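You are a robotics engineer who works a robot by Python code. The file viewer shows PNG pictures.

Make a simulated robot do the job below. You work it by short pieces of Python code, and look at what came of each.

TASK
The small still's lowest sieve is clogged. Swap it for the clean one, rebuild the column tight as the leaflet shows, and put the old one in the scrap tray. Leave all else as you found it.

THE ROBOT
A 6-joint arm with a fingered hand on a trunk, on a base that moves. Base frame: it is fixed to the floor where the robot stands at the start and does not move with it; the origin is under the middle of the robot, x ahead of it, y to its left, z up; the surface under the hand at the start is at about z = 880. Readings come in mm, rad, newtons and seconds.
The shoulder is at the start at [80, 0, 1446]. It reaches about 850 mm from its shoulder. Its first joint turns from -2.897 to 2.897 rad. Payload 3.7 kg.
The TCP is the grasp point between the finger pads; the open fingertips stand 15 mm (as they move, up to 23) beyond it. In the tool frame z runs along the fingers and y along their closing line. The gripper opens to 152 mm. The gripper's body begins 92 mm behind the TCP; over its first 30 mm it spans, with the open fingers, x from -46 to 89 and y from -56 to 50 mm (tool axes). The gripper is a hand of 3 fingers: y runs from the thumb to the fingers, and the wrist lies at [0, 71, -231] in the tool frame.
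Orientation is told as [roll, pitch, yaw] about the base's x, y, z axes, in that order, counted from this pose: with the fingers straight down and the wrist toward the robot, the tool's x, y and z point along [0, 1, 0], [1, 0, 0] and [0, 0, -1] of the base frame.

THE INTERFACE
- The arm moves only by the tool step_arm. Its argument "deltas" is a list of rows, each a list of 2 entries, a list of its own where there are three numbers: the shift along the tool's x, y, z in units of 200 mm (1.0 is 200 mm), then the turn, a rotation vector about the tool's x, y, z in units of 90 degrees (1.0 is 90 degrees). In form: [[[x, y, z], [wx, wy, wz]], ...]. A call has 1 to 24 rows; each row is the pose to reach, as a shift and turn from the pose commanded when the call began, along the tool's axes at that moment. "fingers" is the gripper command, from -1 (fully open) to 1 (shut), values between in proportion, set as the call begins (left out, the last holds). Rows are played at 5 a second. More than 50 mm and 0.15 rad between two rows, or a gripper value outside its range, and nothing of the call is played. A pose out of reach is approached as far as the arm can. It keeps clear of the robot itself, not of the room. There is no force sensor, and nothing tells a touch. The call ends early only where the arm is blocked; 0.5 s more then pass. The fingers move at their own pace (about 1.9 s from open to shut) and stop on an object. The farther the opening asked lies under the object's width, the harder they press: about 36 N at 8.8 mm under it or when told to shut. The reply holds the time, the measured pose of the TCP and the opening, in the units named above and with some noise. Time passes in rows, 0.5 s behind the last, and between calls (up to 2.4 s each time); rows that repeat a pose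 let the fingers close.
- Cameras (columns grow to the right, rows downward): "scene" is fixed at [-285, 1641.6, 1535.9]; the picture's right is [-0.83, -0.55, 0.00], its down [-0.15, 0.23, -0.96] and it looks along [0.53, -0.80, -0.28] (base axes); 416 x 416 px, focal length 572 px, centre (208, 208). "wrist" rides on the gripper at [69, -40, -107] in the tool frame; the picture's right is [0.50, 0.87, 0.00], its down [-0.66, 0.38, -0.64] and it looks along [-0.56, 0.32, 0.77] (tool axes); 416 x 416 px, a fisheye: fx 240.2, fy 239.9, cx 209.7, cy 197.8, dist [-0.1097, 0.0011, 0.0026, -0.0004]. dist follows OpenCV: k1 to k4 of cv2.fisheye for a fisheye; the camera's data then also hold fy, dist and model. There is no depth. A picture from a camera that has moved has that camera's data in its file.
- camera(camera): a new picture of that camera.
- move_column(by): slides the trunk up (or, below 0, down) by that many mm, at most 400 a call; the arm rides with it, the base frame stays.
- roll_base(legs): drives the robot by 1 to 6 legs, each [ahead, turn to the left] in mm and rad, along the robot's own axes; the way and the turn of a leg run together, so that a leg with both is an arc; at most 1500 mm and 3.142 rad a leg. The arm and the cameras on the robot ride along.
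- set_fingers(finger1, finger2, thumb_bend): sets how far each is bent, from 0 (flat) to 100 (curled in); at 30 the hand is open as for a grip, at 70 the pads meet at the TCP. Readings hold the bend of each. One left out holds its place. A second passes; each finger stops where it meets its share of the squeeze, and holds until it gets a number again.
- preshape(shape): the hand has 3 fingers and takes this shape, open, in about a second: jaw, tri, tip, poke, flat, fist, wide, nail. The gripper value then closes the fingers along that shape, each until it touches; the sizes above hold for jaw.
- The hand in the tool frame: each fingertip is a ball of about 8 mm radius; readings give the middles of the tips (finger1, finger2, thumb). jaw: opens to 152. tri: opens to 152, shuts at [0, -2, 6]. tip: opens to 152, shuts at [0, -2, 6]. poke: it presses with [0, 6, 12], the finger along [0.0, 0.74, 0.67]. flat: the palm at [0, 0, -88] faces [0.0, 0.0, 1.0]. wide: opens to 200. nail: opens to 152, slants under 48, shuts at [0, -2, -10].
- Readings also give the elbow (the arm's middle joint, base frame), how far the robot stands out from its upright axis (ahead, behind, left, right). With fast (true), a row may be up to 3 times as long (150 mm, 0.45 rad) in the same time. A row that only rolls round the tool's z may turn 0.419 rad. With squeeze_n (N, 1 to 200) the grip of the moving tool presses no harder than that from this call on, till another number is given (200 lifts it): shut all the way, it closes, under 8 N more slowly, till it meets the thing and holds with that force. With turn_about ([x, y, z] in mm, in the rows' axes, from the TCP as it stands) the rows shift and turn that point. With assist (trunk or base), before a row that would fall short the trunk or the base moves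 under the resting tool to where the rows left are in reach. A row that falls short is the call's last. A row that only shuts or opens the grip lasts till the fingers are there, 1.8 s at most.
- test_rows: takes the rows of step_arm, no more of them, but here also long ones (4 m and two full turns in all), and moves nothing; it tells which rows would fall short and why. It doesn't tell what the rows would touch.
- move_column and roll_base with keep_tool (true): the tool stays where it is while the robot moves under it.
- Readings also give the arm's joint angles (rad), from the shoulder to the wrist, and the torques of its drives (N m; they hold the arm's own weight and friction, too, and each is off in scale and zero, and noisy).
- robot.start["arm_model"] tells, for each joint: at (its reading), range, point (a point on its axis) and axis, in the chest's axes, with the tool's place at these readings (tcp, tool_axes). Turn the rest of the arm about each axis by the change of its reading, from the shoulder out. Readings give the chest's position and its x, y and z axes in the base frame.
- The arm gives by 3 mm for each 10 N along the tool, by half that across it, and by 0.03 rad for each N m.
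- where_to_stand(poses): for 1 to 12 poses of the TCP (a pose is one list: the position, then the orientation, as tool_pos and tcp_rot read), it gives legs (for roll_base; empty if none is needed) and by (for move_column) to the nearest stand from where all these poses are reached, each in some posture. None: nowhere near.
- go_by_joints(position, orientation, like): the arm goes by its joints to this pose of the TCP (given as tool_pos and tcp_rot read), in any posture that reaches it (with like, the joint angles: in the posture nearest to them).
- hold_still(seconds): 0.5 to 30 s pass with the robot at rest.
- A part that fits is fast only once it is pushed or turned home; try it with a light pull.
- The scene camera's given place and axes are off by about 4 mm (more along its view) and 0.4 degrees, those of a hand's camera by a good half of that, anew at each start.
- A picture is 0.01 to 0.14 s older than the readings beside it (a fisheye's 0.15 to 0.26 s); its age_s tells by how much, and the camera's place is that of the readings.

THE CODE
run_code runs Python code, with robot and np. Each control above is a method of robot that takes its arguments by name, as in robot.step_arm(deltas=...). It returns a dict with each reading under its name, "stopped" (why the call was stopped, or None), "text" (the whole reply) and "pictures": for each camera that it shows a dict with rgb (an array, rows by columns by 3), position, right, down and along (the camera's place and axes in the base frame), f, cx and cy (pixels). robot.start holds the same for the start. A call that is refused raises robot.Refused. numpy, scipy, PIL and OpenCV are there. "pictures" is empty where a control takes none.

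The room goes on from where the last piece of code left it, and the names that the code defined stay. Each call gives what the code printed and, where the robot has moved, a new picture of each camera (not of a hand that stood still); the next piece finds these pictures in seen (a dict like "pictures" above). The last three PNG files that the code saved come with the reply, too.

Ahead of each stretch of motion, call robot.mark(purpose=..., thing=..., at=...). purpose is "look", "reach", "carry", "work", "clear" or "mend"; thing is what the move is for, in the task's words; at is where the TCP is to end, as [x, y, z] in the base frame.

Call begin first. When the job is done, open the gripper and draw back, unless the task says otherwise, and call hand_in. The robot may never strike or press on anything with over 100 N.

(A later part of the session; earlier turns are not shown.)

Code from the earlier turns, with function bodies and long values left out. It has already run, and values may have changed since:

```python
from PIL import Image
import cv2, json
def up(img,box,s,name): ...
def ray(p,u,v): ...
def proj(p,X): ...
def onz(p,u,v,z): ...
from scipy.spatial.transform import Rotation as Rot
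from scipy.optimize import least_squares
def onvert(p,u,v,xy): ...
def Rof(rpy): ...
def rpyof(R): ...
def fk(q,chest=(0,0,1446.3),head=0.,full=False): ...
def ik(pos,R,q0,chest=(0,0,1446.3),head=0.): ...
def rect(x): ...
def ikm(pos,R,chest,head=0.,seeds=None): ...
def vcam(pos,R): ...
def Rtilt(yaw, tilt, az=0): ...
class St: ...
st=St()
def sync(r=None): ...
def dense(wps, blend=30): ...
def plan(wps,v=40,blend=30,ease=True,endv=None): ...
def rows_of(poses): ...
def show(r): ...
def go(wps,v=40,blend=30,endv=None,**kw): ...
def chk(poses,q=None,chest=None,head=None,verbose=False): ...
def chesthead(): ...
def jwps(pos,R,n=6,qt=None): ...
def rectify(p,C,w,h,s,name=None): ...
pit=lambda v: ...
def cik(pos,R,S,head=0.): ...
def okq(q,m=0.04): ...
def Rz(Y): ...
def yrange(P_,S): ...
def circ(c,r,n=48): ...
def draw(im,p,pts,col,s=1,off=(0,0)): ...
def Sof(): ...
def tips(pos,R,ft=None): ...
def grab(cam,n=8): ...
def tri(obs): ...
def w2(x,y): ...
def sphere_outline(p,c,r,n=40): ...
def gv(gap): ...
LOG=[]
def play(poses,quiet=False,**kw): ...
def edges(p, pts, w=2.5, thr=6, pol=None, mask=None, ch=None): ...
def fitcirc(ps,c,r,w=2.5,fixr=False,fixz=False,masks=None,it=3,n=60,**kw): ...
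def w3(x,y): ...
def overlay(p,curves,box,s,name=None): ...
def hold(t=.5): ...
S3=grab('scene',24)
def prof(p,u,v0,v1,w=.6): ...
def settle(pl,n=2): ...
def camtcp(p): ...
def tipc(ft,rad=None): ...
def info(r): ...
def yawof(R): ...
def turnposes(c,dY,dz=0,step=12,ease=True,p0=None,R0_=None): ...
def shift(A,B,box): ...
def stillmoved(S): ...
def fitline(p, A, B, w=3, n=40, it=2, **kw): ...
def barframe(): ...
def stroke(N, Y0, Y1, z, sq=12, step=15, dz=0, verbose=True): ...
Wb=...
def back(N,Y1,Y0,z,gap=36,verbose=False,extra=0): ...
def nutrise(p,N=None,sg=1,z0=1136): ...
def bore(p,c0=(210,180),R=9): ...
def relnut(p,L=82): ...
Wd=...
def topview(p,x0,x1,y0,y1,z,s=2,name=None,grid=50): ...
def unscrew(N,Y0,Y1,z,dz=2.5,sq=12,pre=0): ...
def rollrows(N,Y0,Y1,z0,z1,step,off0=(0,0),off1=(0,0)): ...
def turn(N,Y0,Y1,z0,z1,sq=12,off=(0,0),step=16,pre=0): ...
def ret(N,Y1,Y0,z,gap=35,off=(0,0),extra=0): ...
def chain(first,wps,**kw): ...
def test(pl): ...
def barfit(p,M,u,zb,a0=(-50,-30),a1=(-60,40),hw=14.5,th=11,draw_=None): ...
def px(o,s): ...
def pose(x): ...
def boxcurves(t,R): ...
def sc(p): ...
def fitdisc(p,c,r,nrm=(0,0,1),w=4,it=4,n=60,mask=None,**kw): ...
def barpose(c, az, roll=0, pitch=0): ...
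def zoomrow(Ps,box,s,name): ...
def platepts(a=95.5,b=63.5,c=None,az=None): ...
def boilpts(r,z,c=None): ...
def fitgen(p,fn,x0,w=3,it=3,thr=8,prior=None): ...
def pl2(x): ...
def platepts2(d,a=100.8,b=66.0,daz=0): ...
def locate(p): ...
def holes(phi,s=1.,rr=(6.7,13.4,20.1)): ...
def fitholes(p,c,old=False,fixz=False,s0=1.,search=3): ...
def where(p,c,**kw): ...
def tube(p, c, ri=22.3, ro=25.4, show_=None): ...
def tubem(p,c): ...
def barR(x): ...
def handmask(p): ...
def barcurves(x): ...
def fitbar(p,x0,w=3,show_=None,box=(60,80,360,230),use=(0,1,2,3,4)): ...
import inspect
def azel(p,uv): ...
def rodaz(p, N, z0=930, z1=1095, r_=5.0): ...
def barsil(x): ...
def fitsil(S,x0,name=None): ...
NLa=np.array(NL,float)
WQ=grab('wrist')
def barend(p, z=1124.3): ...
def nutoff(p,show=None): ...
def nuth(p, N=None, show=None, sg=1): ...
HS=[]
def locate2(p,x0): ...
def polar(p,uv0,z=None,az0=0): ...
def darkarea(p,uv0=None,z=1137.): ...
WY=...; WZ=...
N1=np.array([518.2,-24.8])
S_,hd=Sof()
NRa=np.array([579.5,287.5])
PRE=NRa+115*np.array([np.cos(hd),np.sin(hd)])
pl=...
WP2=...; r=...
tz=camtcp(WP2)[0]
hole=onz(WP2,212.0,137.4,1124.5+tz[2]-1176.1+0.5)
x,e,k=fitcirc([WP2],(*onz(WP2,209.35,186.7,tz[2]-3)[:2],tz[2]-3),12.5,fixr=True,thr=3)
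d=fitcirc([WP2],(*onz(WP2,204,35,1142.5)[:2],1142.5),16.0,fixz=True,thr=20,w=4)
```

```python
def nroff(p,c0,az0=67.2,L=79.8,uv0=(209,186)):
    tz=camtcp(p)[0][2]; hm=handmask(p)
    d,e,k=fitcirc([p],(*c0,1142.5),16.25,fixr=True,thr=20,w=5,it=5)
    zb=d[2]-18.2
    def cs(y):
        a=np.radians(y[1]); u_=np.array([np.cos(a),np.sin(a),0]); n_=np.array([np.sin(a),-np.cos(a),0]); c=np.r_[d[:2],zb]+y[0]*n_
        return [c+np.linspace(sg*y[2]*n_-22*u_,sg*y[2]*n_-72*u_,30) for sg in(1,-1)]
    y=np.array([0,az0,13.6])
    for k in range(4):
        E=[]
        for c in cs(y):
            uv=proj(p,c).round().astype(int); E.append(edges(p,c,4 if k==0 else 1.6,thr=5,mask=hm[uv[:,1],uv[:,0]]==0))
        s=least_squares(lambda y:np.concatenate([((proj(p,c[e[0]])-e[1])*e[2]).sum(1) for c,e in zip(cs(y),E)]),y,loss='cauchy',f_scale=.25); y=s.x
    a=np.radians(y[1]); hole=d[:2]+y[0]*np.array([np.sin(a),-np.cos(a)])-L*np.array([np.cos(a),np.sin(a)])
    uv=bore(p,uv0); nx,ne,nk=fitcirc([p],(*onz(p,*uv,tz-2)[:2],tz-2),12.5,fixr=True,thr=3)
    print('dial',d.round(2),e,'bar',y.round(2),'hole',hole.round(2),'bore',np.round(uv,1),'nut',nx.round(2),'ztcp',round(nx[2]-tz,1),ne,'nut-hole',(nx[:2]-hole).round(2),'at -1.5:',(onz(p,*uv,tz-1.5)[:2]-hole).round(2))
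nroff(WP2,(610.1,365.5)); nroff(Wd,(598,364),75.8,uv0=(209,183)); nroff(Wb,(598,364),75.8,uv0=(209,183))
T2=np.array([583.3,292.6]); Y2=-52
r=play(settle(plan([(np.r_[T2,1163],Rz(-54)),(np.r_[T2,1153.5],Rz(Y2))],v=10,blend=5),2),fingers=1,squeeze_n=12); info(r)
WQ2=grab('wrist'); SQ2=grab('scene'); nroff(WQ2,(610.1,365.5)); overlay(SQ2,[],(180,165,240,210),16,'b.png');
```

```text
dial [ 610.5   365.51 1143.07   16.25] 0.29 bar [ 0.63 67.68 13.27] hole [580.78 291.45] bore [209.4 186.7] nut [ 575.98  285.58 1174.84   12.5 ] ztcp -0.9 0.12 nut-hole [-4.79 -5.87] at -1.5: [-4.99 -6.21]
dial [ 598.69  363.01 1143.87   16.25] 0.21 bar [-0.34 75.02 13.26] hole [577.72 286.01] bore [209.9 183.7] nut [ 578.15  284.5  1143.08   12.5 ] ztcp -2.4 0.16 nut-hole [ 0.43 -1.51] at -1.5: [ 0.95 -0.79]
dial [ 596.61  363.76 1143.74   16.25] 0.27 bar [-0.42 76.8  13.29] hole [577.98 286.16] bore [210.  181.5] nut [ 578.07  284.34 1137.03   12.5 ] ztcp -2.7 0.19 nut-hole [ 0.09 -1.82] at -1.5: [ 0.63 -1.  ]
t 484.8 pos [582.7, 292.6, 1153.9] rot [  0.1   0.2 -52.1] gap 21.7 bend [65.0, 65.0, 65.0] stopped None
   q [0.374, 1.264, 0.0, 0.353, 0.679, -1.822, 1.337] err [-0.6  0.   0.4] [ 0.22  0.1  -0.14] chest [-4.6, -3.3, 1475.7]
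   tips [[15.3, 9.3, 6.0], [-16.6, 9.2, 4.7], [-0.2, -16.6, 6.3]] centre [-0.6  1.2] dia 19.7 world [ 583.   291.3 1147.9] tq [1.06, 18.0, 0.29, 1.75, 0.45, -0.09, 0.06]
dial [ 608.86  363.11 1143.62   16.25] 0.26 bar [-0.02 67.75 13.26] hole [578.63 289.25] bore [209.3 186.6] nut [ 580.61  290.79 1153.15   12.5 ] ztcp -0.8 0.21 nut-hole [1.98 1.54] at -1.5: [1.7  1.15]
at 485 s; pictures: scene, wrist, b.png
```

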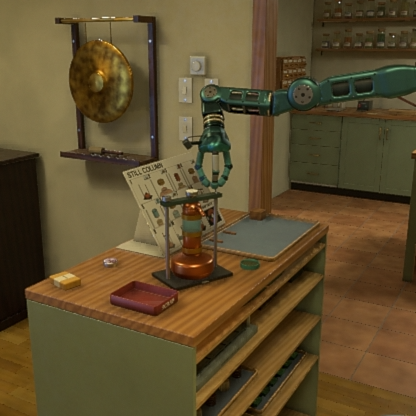

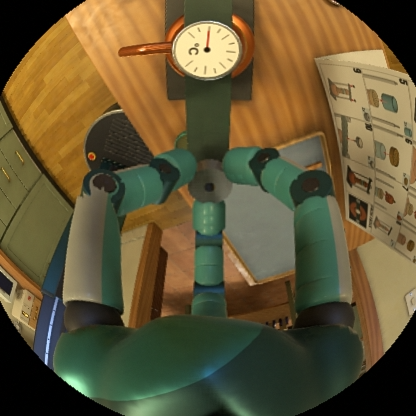

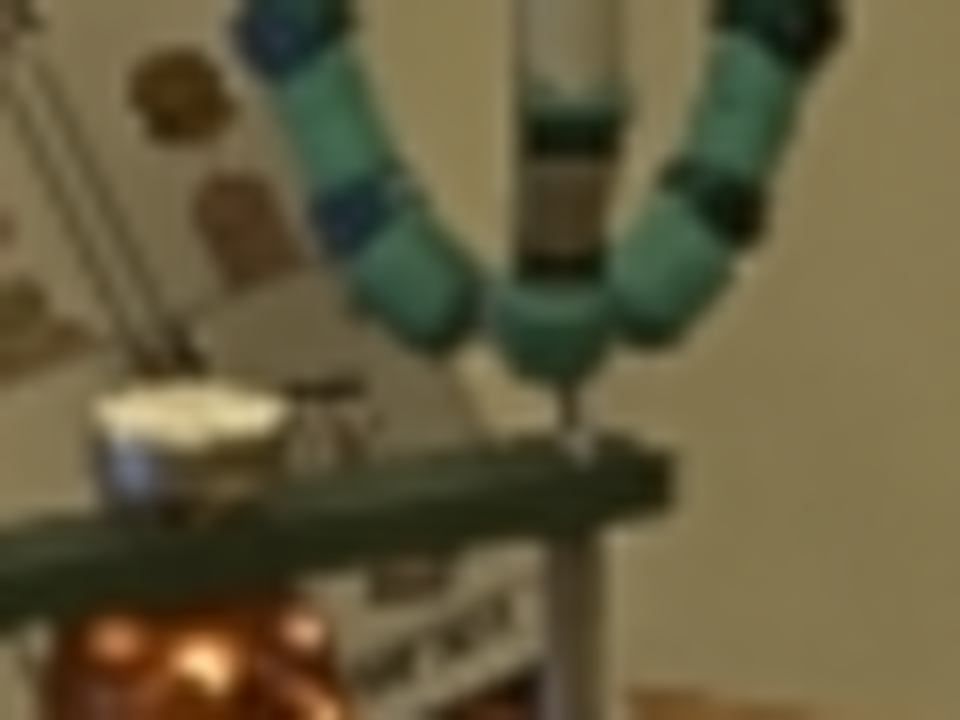

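```python
T2=np.array([581.6,289.8]); Y2=-49
r=play(settle([(np.array([582.3,291.0,1152.5]),Rz(-50.5)),(np.r_[T2,1151],Rz(Y2))],2),fingers=1,squeeze_n=12); info(r)
WQ3=grab('wrist'); SQ3=grab('scene'); nroff(WQ3,(609,363)); overlay(SQ3,[],(180,165,240,210),16,'b.png');
```

```text
t 485.7 pos [580.4, 288.1, 1151.2] rot [ -0.1   0.3 -49.2] gap 21.7 bend [65.0, 65.0, 65.0] stopped None
   q [0.377, 1.283, 0.0, 0.298, 0.663, -1.831, 1.269] err [-1.2 -1.7  0.2] [ 0.18  0.23 -0.16] chest [-4.7, -3.3, 1475.7]
   tips [[15.3, 9.3, 6.0], [-16.6, 9.2, 4.7], [-0.2, -16.6, 6.3]] centre [-0.6  1.2] dia 19.7 world [ 580.7  286.8 1145.2] tq [0.49, 18.52, -0.03, 1.52, 0.49, -0.17, -0.01]
dial [ 610.36  363.57 1143.06   16.25] 0.21 bar [ 0.33 67.54 13.38] hole [580.18 289.69] bore [209.7 186.7] nut [ 579.74  286.62 1148.6    12.5 ] ztcp -1.0 0.2 nut-hole [-0.44 -3.08] at -1.5: [-0.44 -3.39]
at 486 s; pictures: scene, wrist, b.png
```

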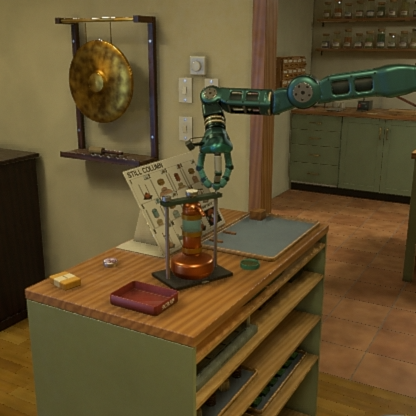

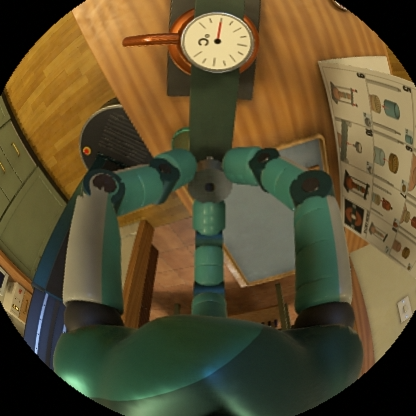

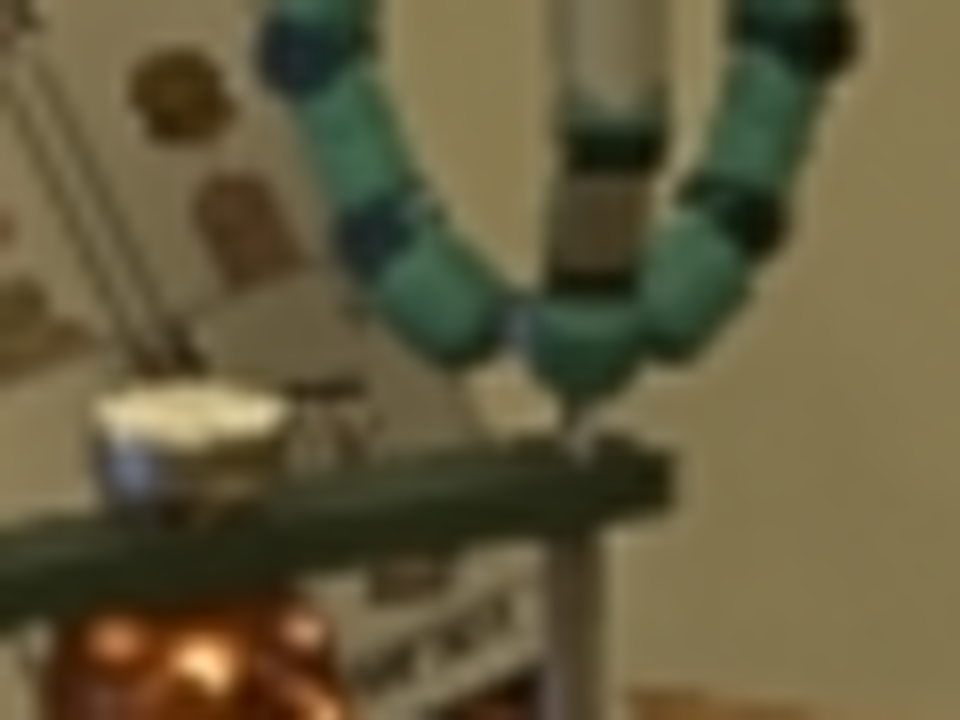

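```python
T3=np.array([581.7,290.2])
r=play([(np.r_[T2+(T3-T2)*f,z],Rz(Y2)) for f,z in ((.5,1150),(1,1148.5),(1,1147),(1,1145),(1,1143),(1,1141.5),(1,1140.5),(1,1140.5))],fingers=1,squeeze_n=12); info(r)
WR2=grab('wrist'); SR2=grab('scene'); nroff(WR2,(609.5,363.3)); overlay(SR2,[],(180,165,240,210),16,'b.png')
Image.fromarray(np.hstack([overlay(Wd,[],(170,130,250,220),8),overlay(WR2,[],(170,130,250,220),8)])).save('a.png')
```

```text
t 487.6 pos [580.2, 288.6, 1140.1] rot [ -0.1   0.3 -49.2] gap 21.6 bend [65.0, 64.0, 65.0] stopped None
   q [0.375, 1.295, 0.0, 0.248, 0.658, -1.799, 1.244] err [-1.5 -1.6 -0.4] [ 0.18  0.23 -0.16] chest [-3.6, -3.4, 1473.1]
   tips [[15.3, 9.3, 6.0], [-17.3, 9.1, 5.9], [-0.2, -16.6, 6.3]] centre [-1.   1.4] dia 20.1 world [ 580.4  286.9 1134.1] tq [-0.6, 18.07, 0.1, 0.96, 0.87, -0.21, -0.02]
dial [ 610.18  363.95 1143.61   16.25] 0.24 bar [ 0.2  68.07 13.41] hole [580.56 289.85] bore [209.8 186.6] nut [ 579.68  287.23 1139.94   12.5 ] ztcp -1.1 0.19 nut-hole [-0.88 -2.62] at -1.5: [-0.74 -2.95]
at 488 s; pictures: scene, wrist, b.png, a.png
```

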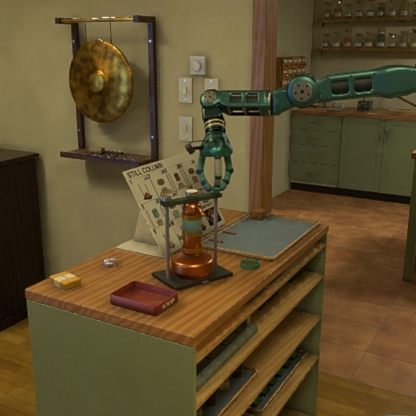

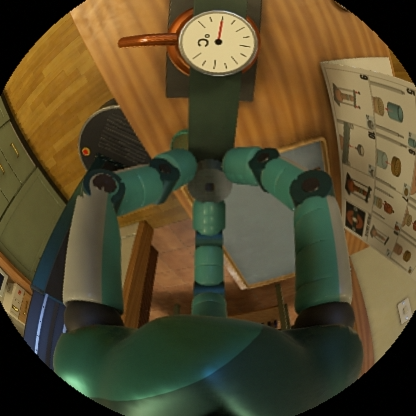

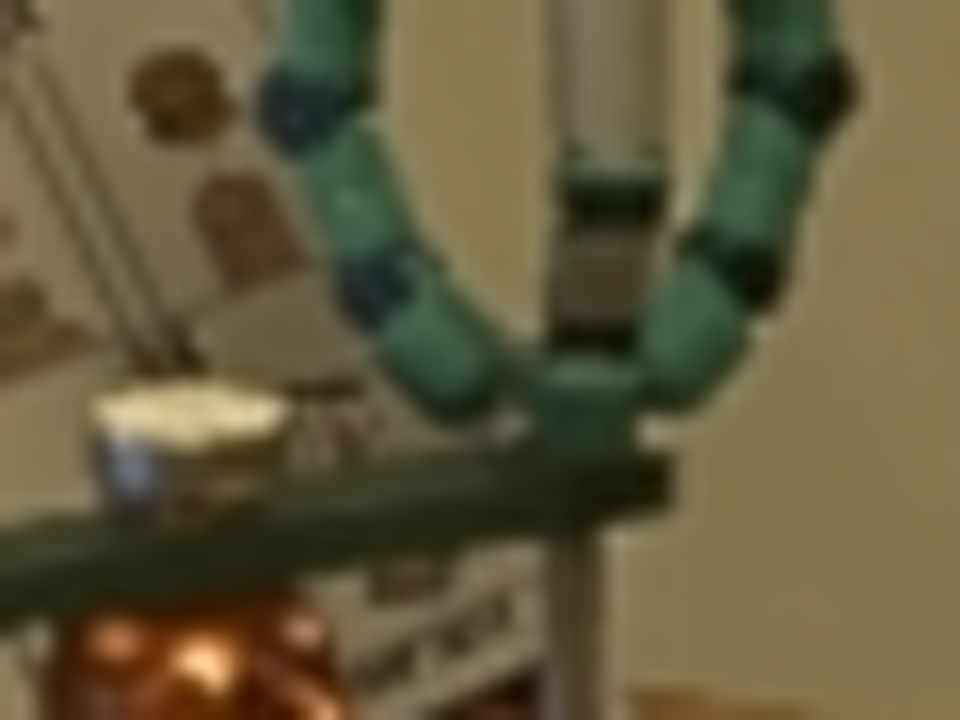

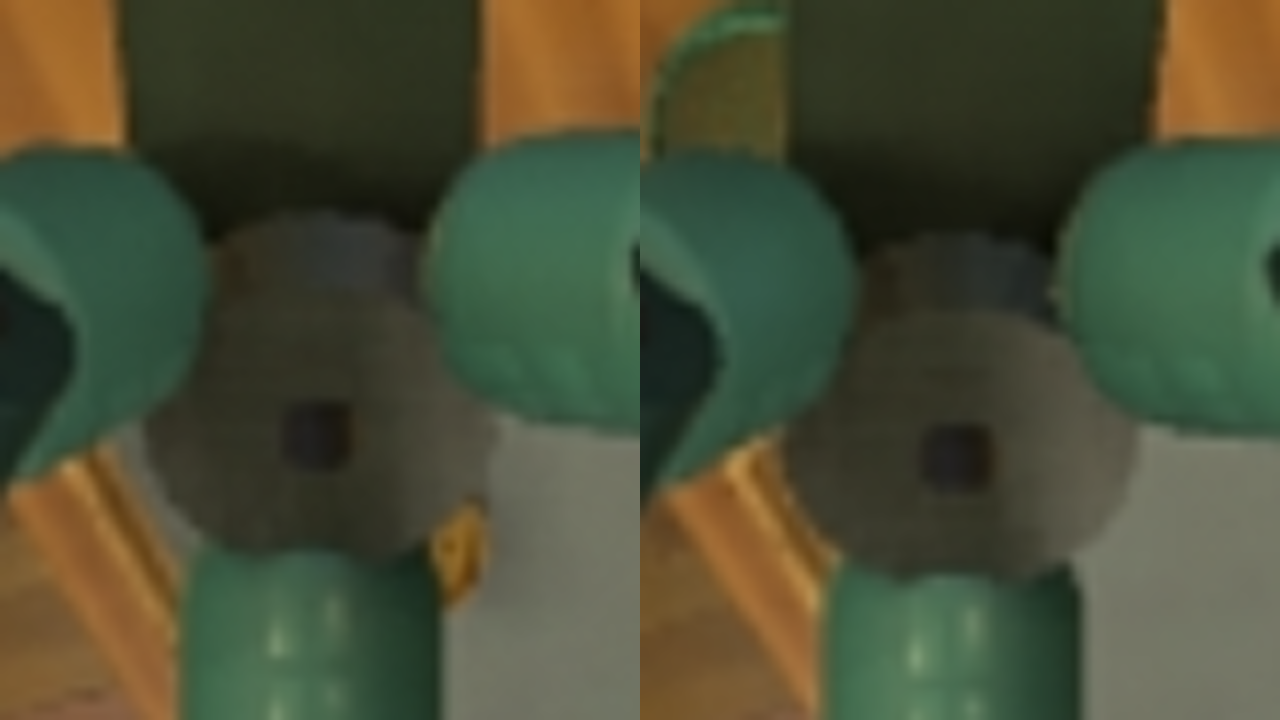

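```python
S_,hd=Sof(); NRb=np.array([580.5,287.0]); print(yrange(np.r_[NRb,1141],S_))
YA2,YB2=-50,-140
print(chk(rollrows(NRb,YA2,YB2,1141,1141,10)))
robot.mark(purpose="work",thing="nut (screw onto the near stud)",at=[580.5,287,1140])
r=play([(np.r_[T3-[0,.5],1139.5],Rz(Y2))]+rollrows(NRb,Y2,YB2,1139.3,1138.8,16,off0=T3-[0,.5]-NRb,off1=(1.2,.2)),quiet=True,fingers=1,squeeze_n=12); info(r); print('err',(np.array(r['tool_pos'])-st.pos).round(1),r['tcp_rot'])
HR=[]; tot2=91; p=grab('wrist',4); HR.append((tot2,p))
def nh2(p):
    global NLa
    return nuthR(p)
src=inspect.getsource(nuth).replace('def nuth(','def nuthR(').replace('75.8','67.5').replace('N=None,show=None,sg=1','N=(580.5,287.),show=None,sg=-1'); exec(src)
print(tot2,nuthR(p),darkarea(p)[:3])
for k in range(4):
    z=1142.3-tot2/300
    ret(NRb,YB2,YA2,z)
    r,e=turn(NRb,YA2,YB2,z,z-1.0); tot2+=90
    p=grab('wrist',4); HR.append((tot2,p)); print('   ',tot2,nuthR(p),darkarea(p)[:3])
    if r['stopped'] or r['finger_gap']<14 or np.abs(e[:2]).max()>3.5: print('odd'); break
nuthR(p,show='a.png'); print(fitsil(grab('scene'),(610.9,363.7,1124.2,67.2,0,0)))
```

```text
(-143, -51, 94)
worst 57.7 margin 0.0 dq 0.23 end q [ 0.31  1.39  0.    0.03  0.25 -0.99  2.74]
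[ 0.305  1.391  0.     0.035  0.254 -0.989  2.743]
   tips [[15.0, 9.2, 4.6], [-15.6, 10.1, 5.0], [-0.2, -16.6, 6.3]] centre [-0.6  1. ] dia 19.2 world [ 579.2  287.2 1134.2] tq [0.33, 13.98, 0.67, 1.35, -0.17, 0.14, -0.04]
err [-1.4  0.2  1.4] [-0.003, 0.004, -2.449]
91 (np.float64(16.18), 0.19, 0.19) (np.float64(31.5), np.float64(6.08), np.float64(0.766))
t 493.9 z 1140.0 err [-1.7  0.4 -1. ] yawerr 0.03 c [ 1.2 -0.3] dia 20.4 tq [2.7, 15.43, 0.32, 1.96, -0.53, 0.99, -0.16] q4 1.346
    181 (np.float64(16.29), 0.13, 0.19) (np.float64(30.7), np.float64(6.28), np.float64(0.747))
t 499.2 z 1141.3 err [-1.4 -0.6  0.6] yawerr -0.2 c [ 0.1 -0.9] dia 20.4 tq [2.62, 16.09, -0.26, 2.19, -0.51, 1.0, -0.09] q4 1.347
    271 (np.float64(15.78), 0.22, 0.19) (np.float64(31.0), np.float64(6.14), np.float64(0.745))
t 504.3 z 1140.7 err [-1.1  0.8  0.3] yawerr -0.03 c [0.8 0.2] dia 19.3 tq [2.78, 15.47, 0.1, 2.0, -0.8, 0.86, -0.2] q4 1.346
    361 (np.float64(15.9), 0.2, 0.19) (np.float64(31.3), np.float64(6.15), np.float64(0.742))
t 510.2 z 1141.5 err [-0.6  1.1  1.4] yawerr -0.15 c [ 0.4 -0.1] dia 19.6 tq [2.03, 16.2, 0.3, 1.7, -0.48, 1.22, -0.25] q4 1.349
    451 (np.float64(15.37), 0.1, 0.21) (np.float64(30.7), np.float64(6.04), np.float64(0.745))
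(array([ 610.8 ,  363.63, 1124.16,   67.31,   -0.22,    0.  ]), np.float64(0.13), [20, 17, 9, 10, 8, 1, 5, 5])
at 510 s; pictures: scene, wrist, a.png
```

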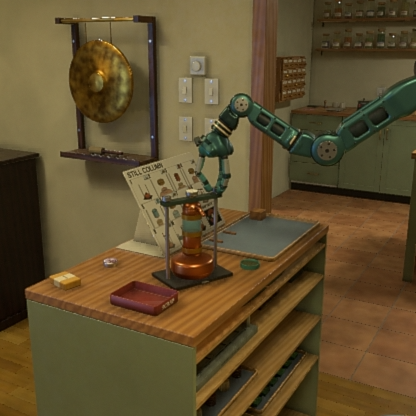

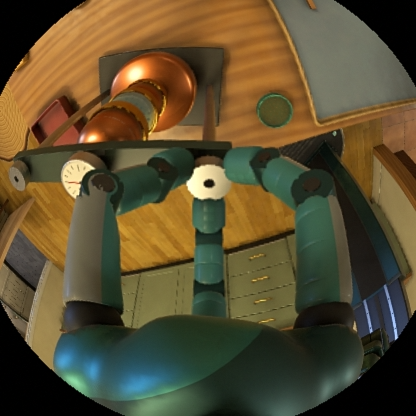

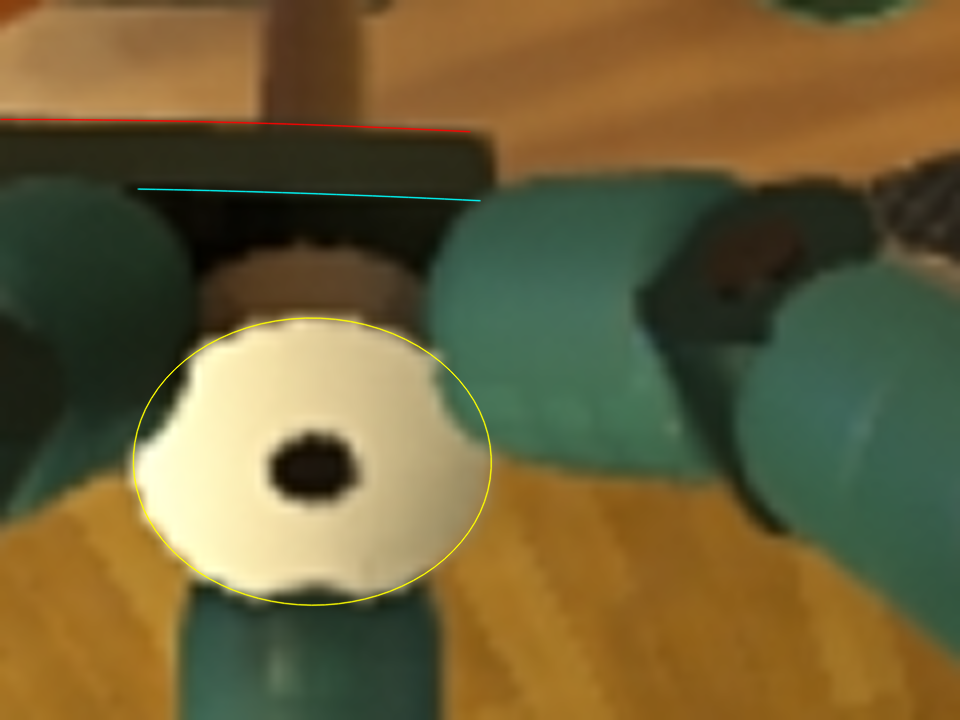

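```python
NRc=np.array([579.6,287.9]); OF=np.array([.7,-.7])
def stroke2(sq=12):
    global tot2,p,r,e
    z=max(1142.3-tot2/330,1139.6)
    ret(NRc,YB2,YA2,z,off=OF)
    r,e=turn(NRc,YA2,YB2,z,z-.4,sq=sq,off=OF); tot2+=90
    p=grab('wrist',6); HR.append((tot2,p)); a,t,tn,g=darkarea(p); print('   ',tot2,nuthR(p)[0],'area',a,'depth',round((t-.4)/tn,2))
    return not(r['stopped'] or r['finger_gap']<14 or np.abs(e[:2]).max()>3.5)
for k in range(10):
    if not stroke2(): print('odd'); break
    if darkarea(p)[0]<20.6: print('near seat'); break
nuthR(p,show='a.png'); print(fitsil(grab('scene'),(610.9,363.7,1124.2,67.2,0,0)))
```

```text
t 514.6 z 1140.8 err [0.5 0.5 0.3] yawerr -0.15 c [0.2 0.4] dia 20.0 tq [-0.32, 14.52, 0.55, 1.64, 0.31, 0.2, 0.22] q4 1.358
    541 15.29 area 30.7 depth 7.63
t 519.9 z 1141.0 err [-0.5  0.2  0.7] yawerr -0.09 c [1.1 0.2] dia 20.2 tq [1.46, 14.88, 0.68, 1.64, -0.15, 0.19, -0.06] q4 1.349
    631 15.06 area 30.0 depth 7.73
t 525.3 z 1141.1 err [-1.1  0.6  1.1] yawerr -0.15 c [0.8 0.4] dia 19.8 tq [1.39, 16.36, 0.26, 1.51, 0.06, 0.36, 0.12] q4 1.353
    721 14.68 area 30.0 depth 7.75
t 531.4 z 1140.4 err [-0.8  0.2  0.7] yawerr 0.26 c [0.3 0.2] dia 20.3 tq [1.2, 14.49, 0.24, 2.31, 0.04, -0.07, 0.14] q4 1.354
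    811 15.07 area 30.6 depth 7.52
t 538.1 z 1138.6 err [-1.   0.5 -0.8] yawerr -0.15 c [ 0.2 -0.4] dia 20.4 tq [1.29, 16.83, 0.45, 2.62, -0.42, 0.68, -0.18] q4 1.353
    901 14.91 area 30.5 depth 7.72
t 543.6 z 1141.3 err [ 0.2 -0.7  2.1] yawerr 0.14 c [ 0.5 -0.2] dia 20.3 tq [1.33, 14.33, 0.34, 1.85, 0.2, 0.45, 0.18] q4 1.351
    991 13.81 area 28.7 depth 7.31
t 549.1 z 1138.1 err [-0.7  1.1 -1.1] yawerr -0.2 c [ 1.7 -0.2] dia 20.4 tq [1.2, 15.36, 0.01, 2.06, -0.22, 0.95, -0.05] q4 1.349
    1081 13.86 area 27.7 depth 6.71
t 554.3 z 1138.2 err [-1.   0.8 -1. ] yawerr -0.37 c [ 1.1 -0.5] dia 20.7 tq [0.73, 14.33, -0.05, 1.27, -0.07, 0.05, 0.05] q4 1.356
    1171 13.82 area 25.4 depth 5.85
t 559.2 z 1138.2 err [-0.2  0.1 -1. ] yawerr -0.32 c [ 1.  -0.4] dia 22.3 tq [1.02, 15.1, 0.73, 1.61, -0.31, 0.67, -0.19] q4 1.349
    1261 13.26 area 24.6 depth 5.05
t 564.2 z 1138.3 err [-0.5  0.6 -0.9] yawerr -0.2 c [ 1.4 -0.1] dia 20.7 tq [1.08, 13.93, -0.25, 1.72, -0.32, 0.08, -0.17] q4 1.356
    1351 12.85 area 22.0 depth 4.3
(array([ 610.84,  363.66, 1124.15,   67.2 ,   -0.2 ,    0.  ]), np.float64(0.2), [20, 17, 7, 10, 8, 1, 5, 5])
at 564 s; pictures: scene, wrist, a.png
```

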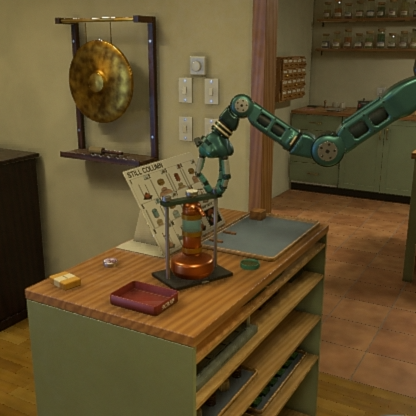

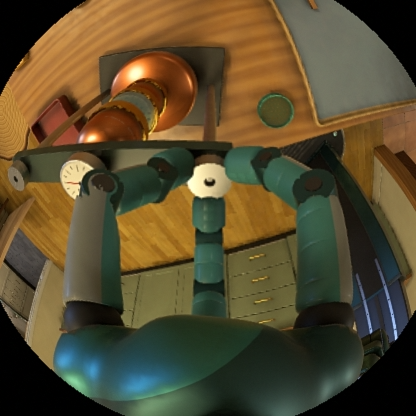

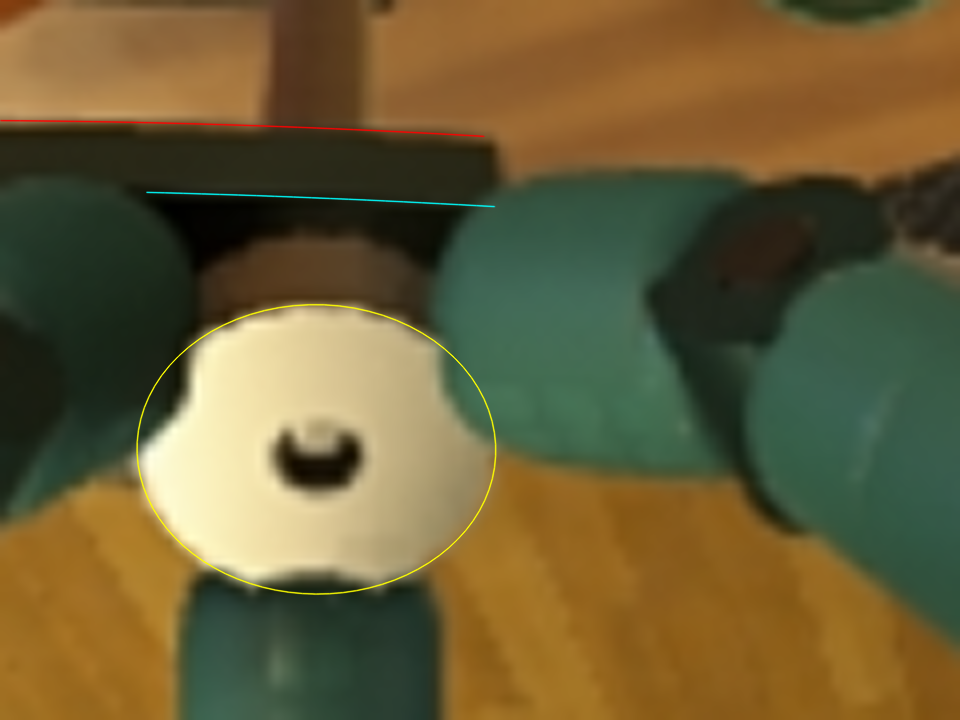

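```python
def jac(r):
    q=np.array(r['joint angles']); ch=np.array(r['chest position']); ax=r['chest axes'][0]; hd=np.arctan2(ax[1],ax[0]); p0,R0=fk(q,ch,hd); J=[]
    for i in (0,1,3,4,5,6):
        d=q.copy(); d[i]+=1e-4; p1,R1=fk(d,ch,hd); J.append(np.r_[((p1+R1@[0,0,6])-(p0+R0@[0,0,6]))/1e-4/1000,Rot.from_matrix(R1@R0.T).as_rotvec()/1e-4])
    return np.array(J)
def wrench(r,base):
    J=jac(r); t=np.array(r['joint torques'])[[0,1,3,4,5,6]]-base; sd=np.array([.4,.55,.4,.08,.09,.05])
    A=np.vstack([J/sd[:,None],np.diag([1/6,1/6,1/10,1/.12,1/.12,1/1.])]); b=np.r_[t/sd,np.zeros(6)]
    w=np.linalg.lstsq(A,b,rcond=None)[0]; return w,np.sqrt(np.linalg.inv(A.T@A)[5,5])
baseL=np.mean([np.array(LOG[i][2]['joint torques'])[[0,1,3,4,5,6]] for i in range(48,80,2)],0); print(baseL.round(2))
for t,q in HS[:-1]: w,s=wrench(q['r'],baseL); print(t,w.round(2),round(s,2))
baseR=np.mean([np.array(LOG[i][2]['joint torques'])[[0,1,3,4,5,6]] for i in range(10,42,2)],0); print(baseR.round(2))
for t,q in HR: w,s=wrench(q['r'],baseR); print(t,w.round(2),round(s,2))
```

```text
[ 0.58 15.34  1.66 -0.02  0.68  0.02]
454 [-2.36  0.67 -0.42 -0.05 -0.02 -0.1 ] 0.07
545 [-0.06  0.51 -0.31 -0.02  0.   -0.04] 0.07
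636 [-0.32 -0.41  0.28  0.04 -0.01 -0.07] 0.07
727 [-1.07  1.5   0.34 -0.01  0.    0.01] 0.07
818 [-1.    1.41 -0.46 -0.05 -0.05  0.03] 0.07
909 [-0.17  3.09 -1.36 -0.06 -0.01 -0.17] 0.07
1000 [ 1.36  0.97 -0.28  0.04 -0.02  0.06] 0.07
1091 [-1.39 -1.67  0.5   0.05  0.02 -0.04] 0.07
1182 [-1.79  1.06  0.71 -0.05 -0.01  0.02] 0.07
1273 [-2.11  1.19  3.52  0.01  0.   -0.11] 0.07
1364 [-3.01 -2.09  4.27  0.07  0.03  0.05] 0.07
1455 [-2.09 -1.01  1.01 -0.    0.03 -0.02] 0.07
1546 [ 0.08  3.43  2.42 -0.04 -0.02 -0.27] 0.07
1637 [-0.74  1.83 -0.47  0.13  0.11 -0.19] 0.07
[ 0.6  15.35  1.7  -0.    0.63 -0.01]
91 [-1.48 -0.93 -1.12 -0.07 -0.04  0.01] 0.07
181 [ 2.4  -1.72 -0.34  0.1   0.02 -0.09] 0.07
271 [ 2.05 -1.69  0.82  0.09  0.03 -0.15] 0.07
361 [ 2.11 -2.56 -0.01  0.03 -0.   -0.15] 0.07
451 [ 3.32 -0.83 -0.44  0.03  0.02 -0.01] 0.07
541 [-2.39  0.58  0.01 -0.01 -0.01 -0.06] 0.07
631 [-1.35 -1.81  0.48  0.05  0.02  0.05] 0.07
721 [-1.33 -0.99  1.9   0.08  0.07 -0.06] 0.07
811 [-3.22 -1.8   1.7   0.08  0.   -0.05] 0.07
901 [ 0.17 -1.76  2.92 -0.05 -0.02 -0.01] 0.07
991 [-0.93 -0.21 -0.35  0.15  0.03 -0.07] 0.07
1081 [ 1.5  -0.17 -0.28  0.02 -0.01 -0.08] 0.07
1171 [-2.02 -1.16 -0.42 -0.01  0.   -0.02] 0.07
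1261 [ 0.86 -0.87 -0.67 -0.03 -0.02  0.05] 0.07
1351 [-1.44 -2.11 -0.51 -0.03 -0.04  0.08] 0.07
at 564 s; pictures: none, as the robot has not moved
```

```python
NRc=np.array([579.3,288.1]); OF=np.array([.9,-.8])
for k in range(3):
    okk=stroke2(sq=18); w,s=wrench(r,baseR); print('    wrench',w.round(2),'thick',darkarea(p)[1])
    if not okk: print('odd'); break
    if w[5]<-.19: print('resistance'); break
nuthR(p,show='a.png'); print(fitsil(grab('scene'),(610.9,363.7,1124.2,67.2,0,0)))
tiles=[np.clip(darkarea(q)[3],0,255).astype(np.uint8) for t,q in HR[-6:]]; t2=[np.clip(darkarea(q)[3],0,255).astype(np.uint8) for t,q in HS[-7:-1]]
Image.fromarray(cv2.resize(np.vstack([np.hstack(tiles),np.hstack(t2)]),None,fx=1.6,fy=1.6)).save('b.png')
```

```text
t 569.2 z 1137.4 err [-0.2 -0.1 -1.8] yawerr -0.26 c [ 0.5 -0.3] dia 20.4 tq [0.71, 14.42, 0.06, 1.74, -0.23, 0.22, 0.14] q4 1.356
    1441 12.69 area 21.3 depth 3.94
    wrench [-1.61 -1.03 -0.07 -0.04 -0.03 -0.2 ] thick 3.3
resistance
(array([ 610.88,  363.69, 1124.01,   67.3 ,   -0.06,    0.  ]), np.float64(0.19), [20, 17, 9, 10, 8, 3, 5, 5])
at 569 s; pictures: scene, wrist, a.png, b.png
```

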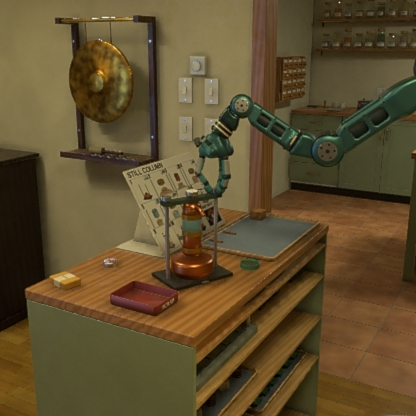

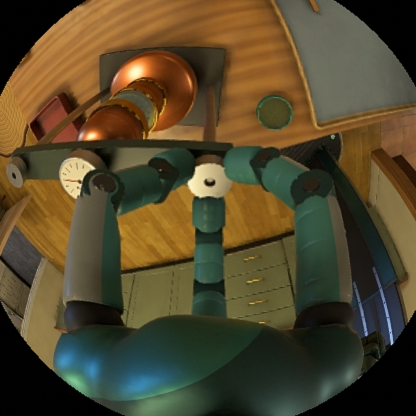

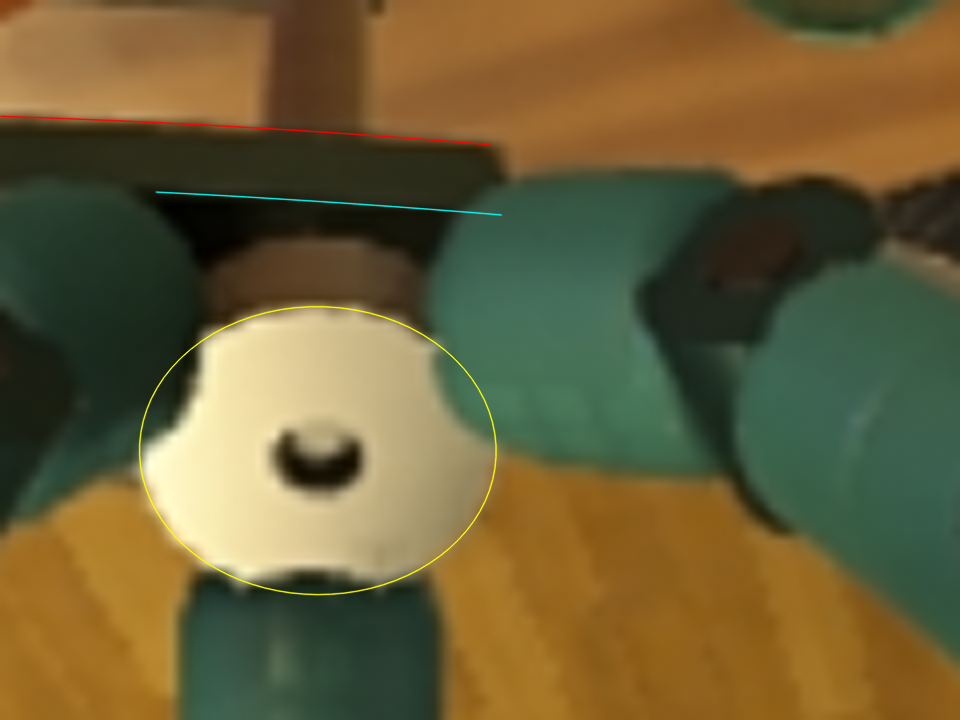

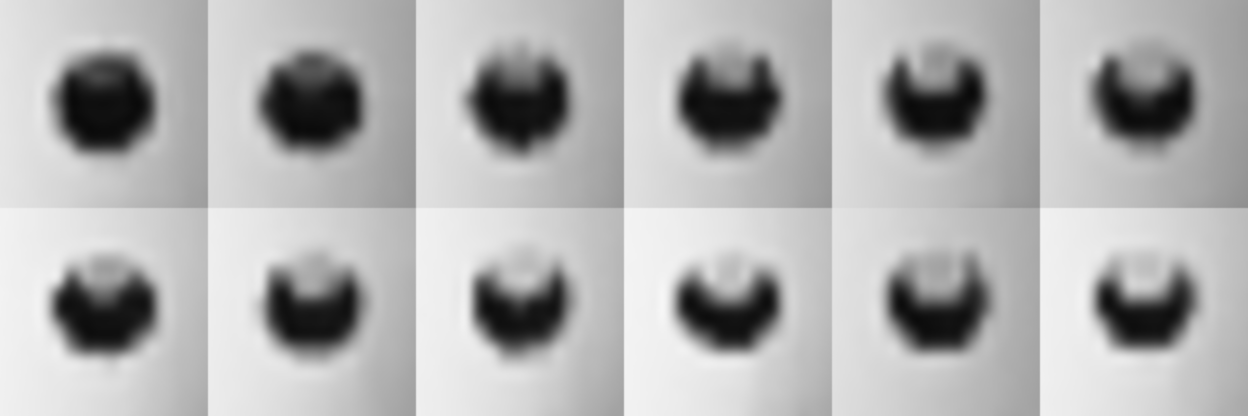

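```python
okk=stroke2(sq=20); w,s=wrench(r,baseR); print('    wrench',w.round(2),'thick',darkarea(p)[1],okk)
print(fitsil(grab('scene'),(610.9,363.7,1124.2,67.2,0,0)))
tiles=[np.clip(darkarea(q)[3],0,255).astype(np.uint8) for t,q in HR[-6:]]; t2=[np.clip(darkarea(q)[3],0,255).astype(np.uint8) for t,q in HS[-7:-1]]
Image.fromarray(cv2.resize(np.vstack([np.hstack(tiles),np.hstack(t2)]),None,fx=1.6,fy=1.6)).save('b.png')
```

```text
t 574.6 z 1138.3 err [-0.7  0.2 -0.9] yawerr 0.26 c [ 0.5 -0.5] dia 19.1 tq [0.87, 15.01, 0.19, 1.26, -0.26, -0.05, 0.29] q4 1.358
    1531 12.58 area 20.3 depth 3.7
    wrench [-2.8  -1.54  0.78 -0.04  0.01 -0.33] thick 3.1 True
(array([ 610.84,  363.66, 1123.8 ,   67.39,    0.09,    0.  ]), np.float64(0.19), [19, 17, 14, 10, 8, 3, 5, 5])
at 575 s; pictures: scene, wrist, b.png
```

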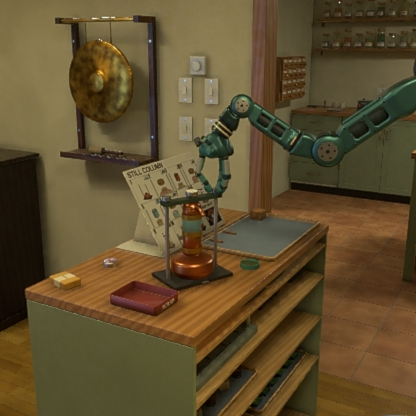

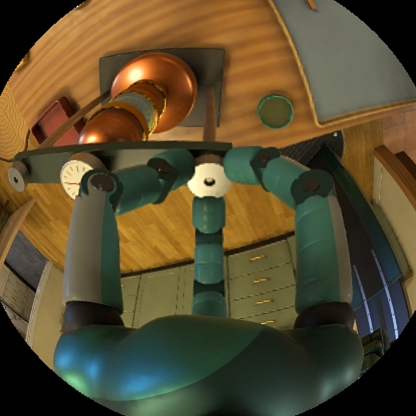

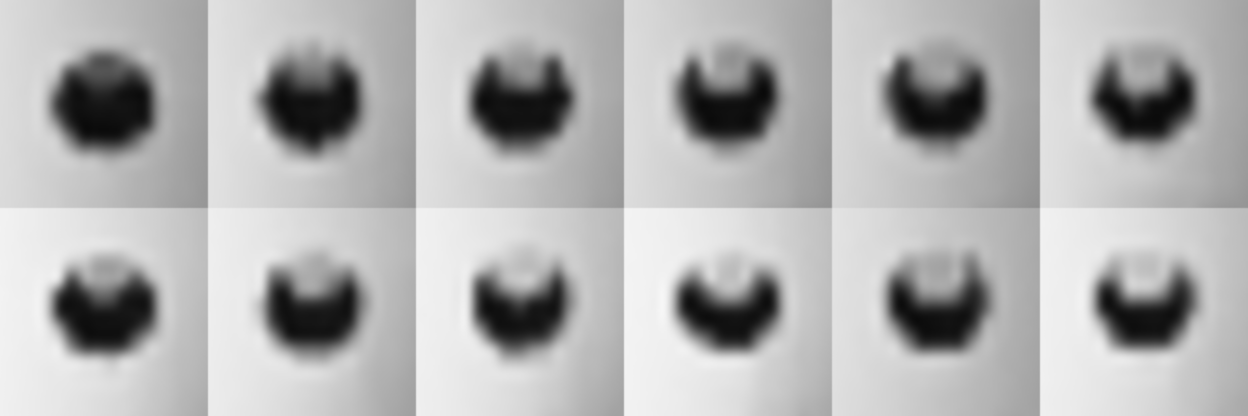

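```python
print('orig tight',fitsil(S3,(599.1,365.2,1124.5,75.8,0,0)))
z=1139.8
ret(NRc,YB2,-90,z,off=OF*.5)
r,e=turn(NRc,-90,YB2,z,z-.2,sq=20,off=OF*.5,step=13); tot2+=50
p=grab('wrist',8); HR.append((tot2,p)); a,t,tn,g=darkarea(p); w,s=wrench(r,baseR); print(tot2,nuthR(p)[0],'area',a,'thick',t,'wrench',w.round(2))
SE=grab('scene'); print(fitsil(SE,(610.9,363.7,1124.2,67.2,0,0),'a.png'))
tiles=[np.clip(darkarea(q)[3],0,255).astype(np.uint8) for t,q in HR[-6:]]; t2=[np.clip(darkarea(q)[3],0,255).astype(np.uint8) for t,q in HS[-7:-1]]
Image.fromarray(cv2.resize(np.vstack([np.hstack(tiles),np.hstack(t2)]),None,fx=1.6,fy=1.6)).save('b.png')
```

```text
orig tight (array([ 599.2 ,  365.27, 1124.27,   74.82,   -0.16,    0.  ]), np.float64(0.1), [18, 20, 10, 8, 8, 5, 5, 5])
t 579.0 z 1139.5 err [-3.1 -0.2 -0.1] yawerr 0.43 c [ 2.3 -1. ] dia 20.6 tq [2.91, 15.59, 0.38, 1.18, -0.63, 0.85, 0.06] q4 1.36
1581 17.15 area 20.5 thick 2.98 wrench [ 1.95 -1.8  -0.76  0.09  0.06 -0.33]
(array([ 610.83,  363.65, 1124.06,   67.12,   -0.16,    0.  ]), np.float64(0.17), [20, 17, 11, 10, 8, 2, 5, 5])
at 579 s; pictures: scene, wrist, a.png, b.png
```

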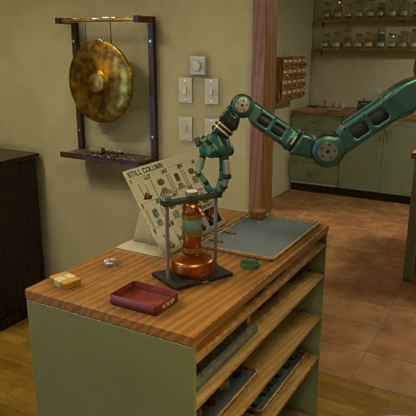

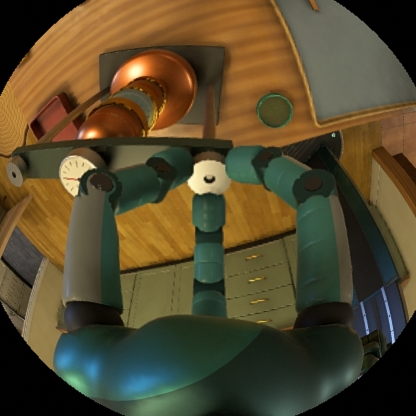

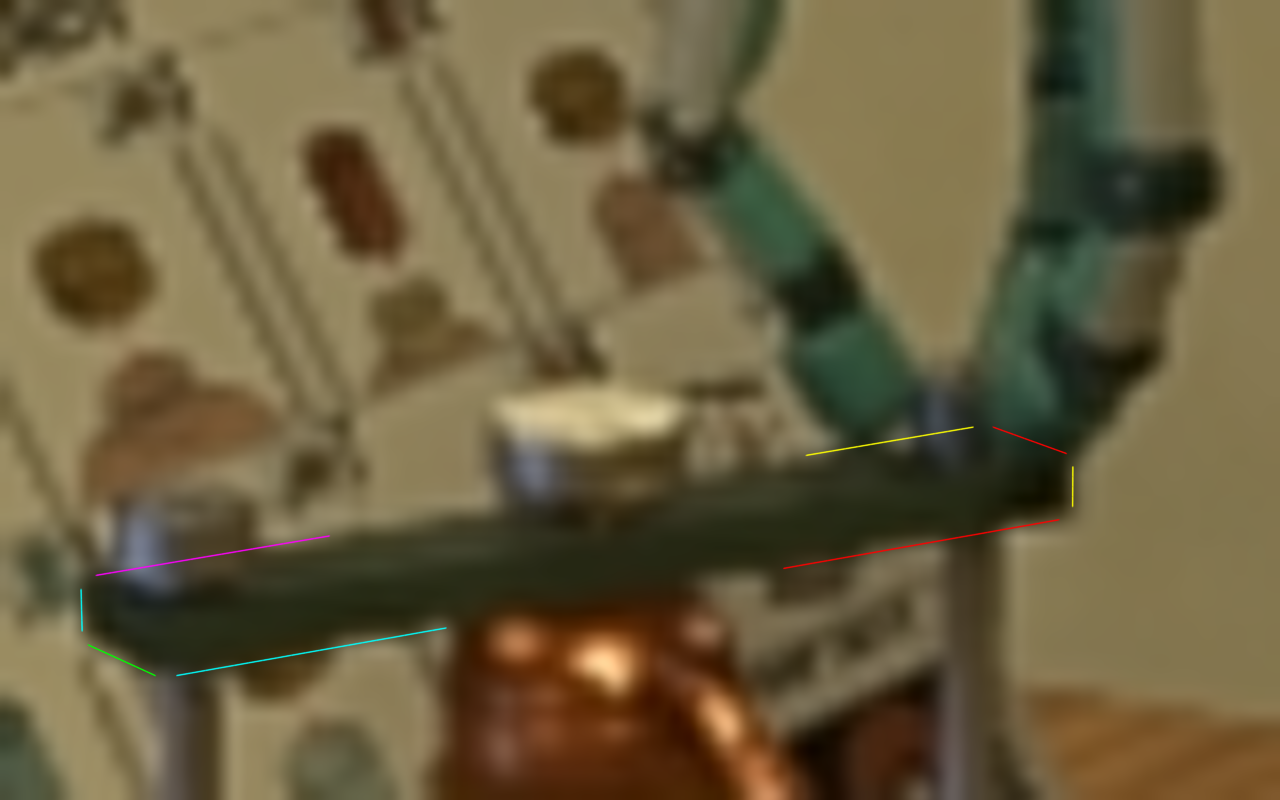

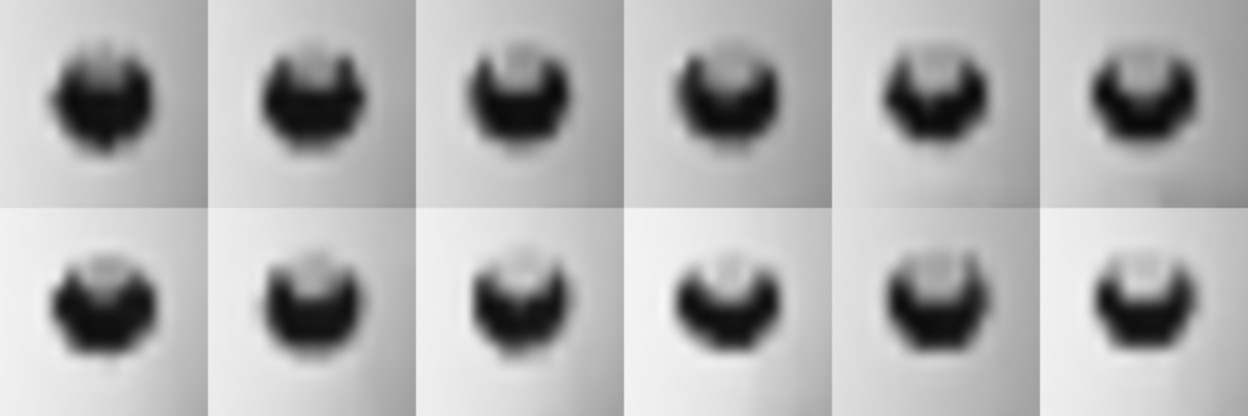

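```python
q=HS[3][1]
Image.fromarray(np.hstack([topview(q,490,740,470,700,905,s=2.6,grid=25),topview(WQ,490,740,470,700,905,s=2.6,grid=25)])).save('a.png')
Image.fromarray(topview(p,440,600,120,280,893,s=5,grid=20)).save('b.png')
S_,hd=Sof(); print(S_,hd)
for P_ in ((510,200,895),(510,200,930),(505,195,1000),(500,190,1100),(520,215,1172),(545,245,1175)): print(P_,yrange(np.array(P_,float),S_))
for Y in (-130,-110,-90):
    print(Y,robot.where_to_stand(poses=[[615,580,898,0,0,np.radians(Y)],[615,580,960,0,0,np.radians(Y)]])['text'])
print({k:v for k,v in st.r.items() if k not in('pictures','text')})
Image.fromarray(cv2.resize(SE['rgb'],None,fx=3,fy=3,interpolation=cv2.INTER_CUBIC)).save('c.png')
```

```text
[  56.575   47.094 1477.6  ] 0.6944053654162903
(510, 200, 895) (-153, -65, 90)
(510, 200, 930) (-153, -43, 112)
(505, 195, 1000) (-152, -56, 98)
(500, 190, 1100) (-150, -86, 66)
(520, 215, 1172) (-146, -98, 50)
(545, 245, 1175) (-144, -84, 62)
-130 legs: [[0.0, 0.464], [335.4, 0.0], [0.0, -0.464]]
by: -100.0
-110 legs: [[0.0, 0.321], [237.2, 0.0], [0.0, -0.321]]
by: -300.0
-90 legs: [[0.0, 0.464], [335.4, 0.0], [0.0, -0.464]]
by: -200.0
{'stopped': None, 't': 579.0, 'tool_pos': [576.2, 287.9, 1139.5], 'tcp_rot': [-0.001, 0.005, -2.436], 'finger_gap': 23.0, 'shape': 'jaw', 'bend': [65.0, 67.0, 64.0], 'fingertips': [[16.7, 10.4, 4.4], [-13.4, 8.4, 4.7], [0.9, -19.2, 4.8]], 'joint angles': [0.3, 0.778, 0.0, 1.36, 0.199, -1.461, 2.883], 'joint torques': [2.91, 15.59, 0.38, 1.18, -0.63, 0.85, 0.06], 'elbow': [303.6, 149.7, 1258.4], "joints allow a turn about the tool's z of": [0.0, -1.571], 'trunk travel left (down, up)': [-838.0, 2.0], 'robot x, y, heading': [-2.4, -5.6, 0.695], 'stands out': [699.0, 268.0, 304.0, 304.0], 'chest position': [-4.9, -4.1, 1477.6], 'chest axes':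 [[0.7684, 0.6399, 0.0], [-0.6399, 0.7684, 0.0001], [0.0001, -0.0001, 1.0]]}
at 579 s; pictures: scene, wrist, a.png, b.png, c.png
```

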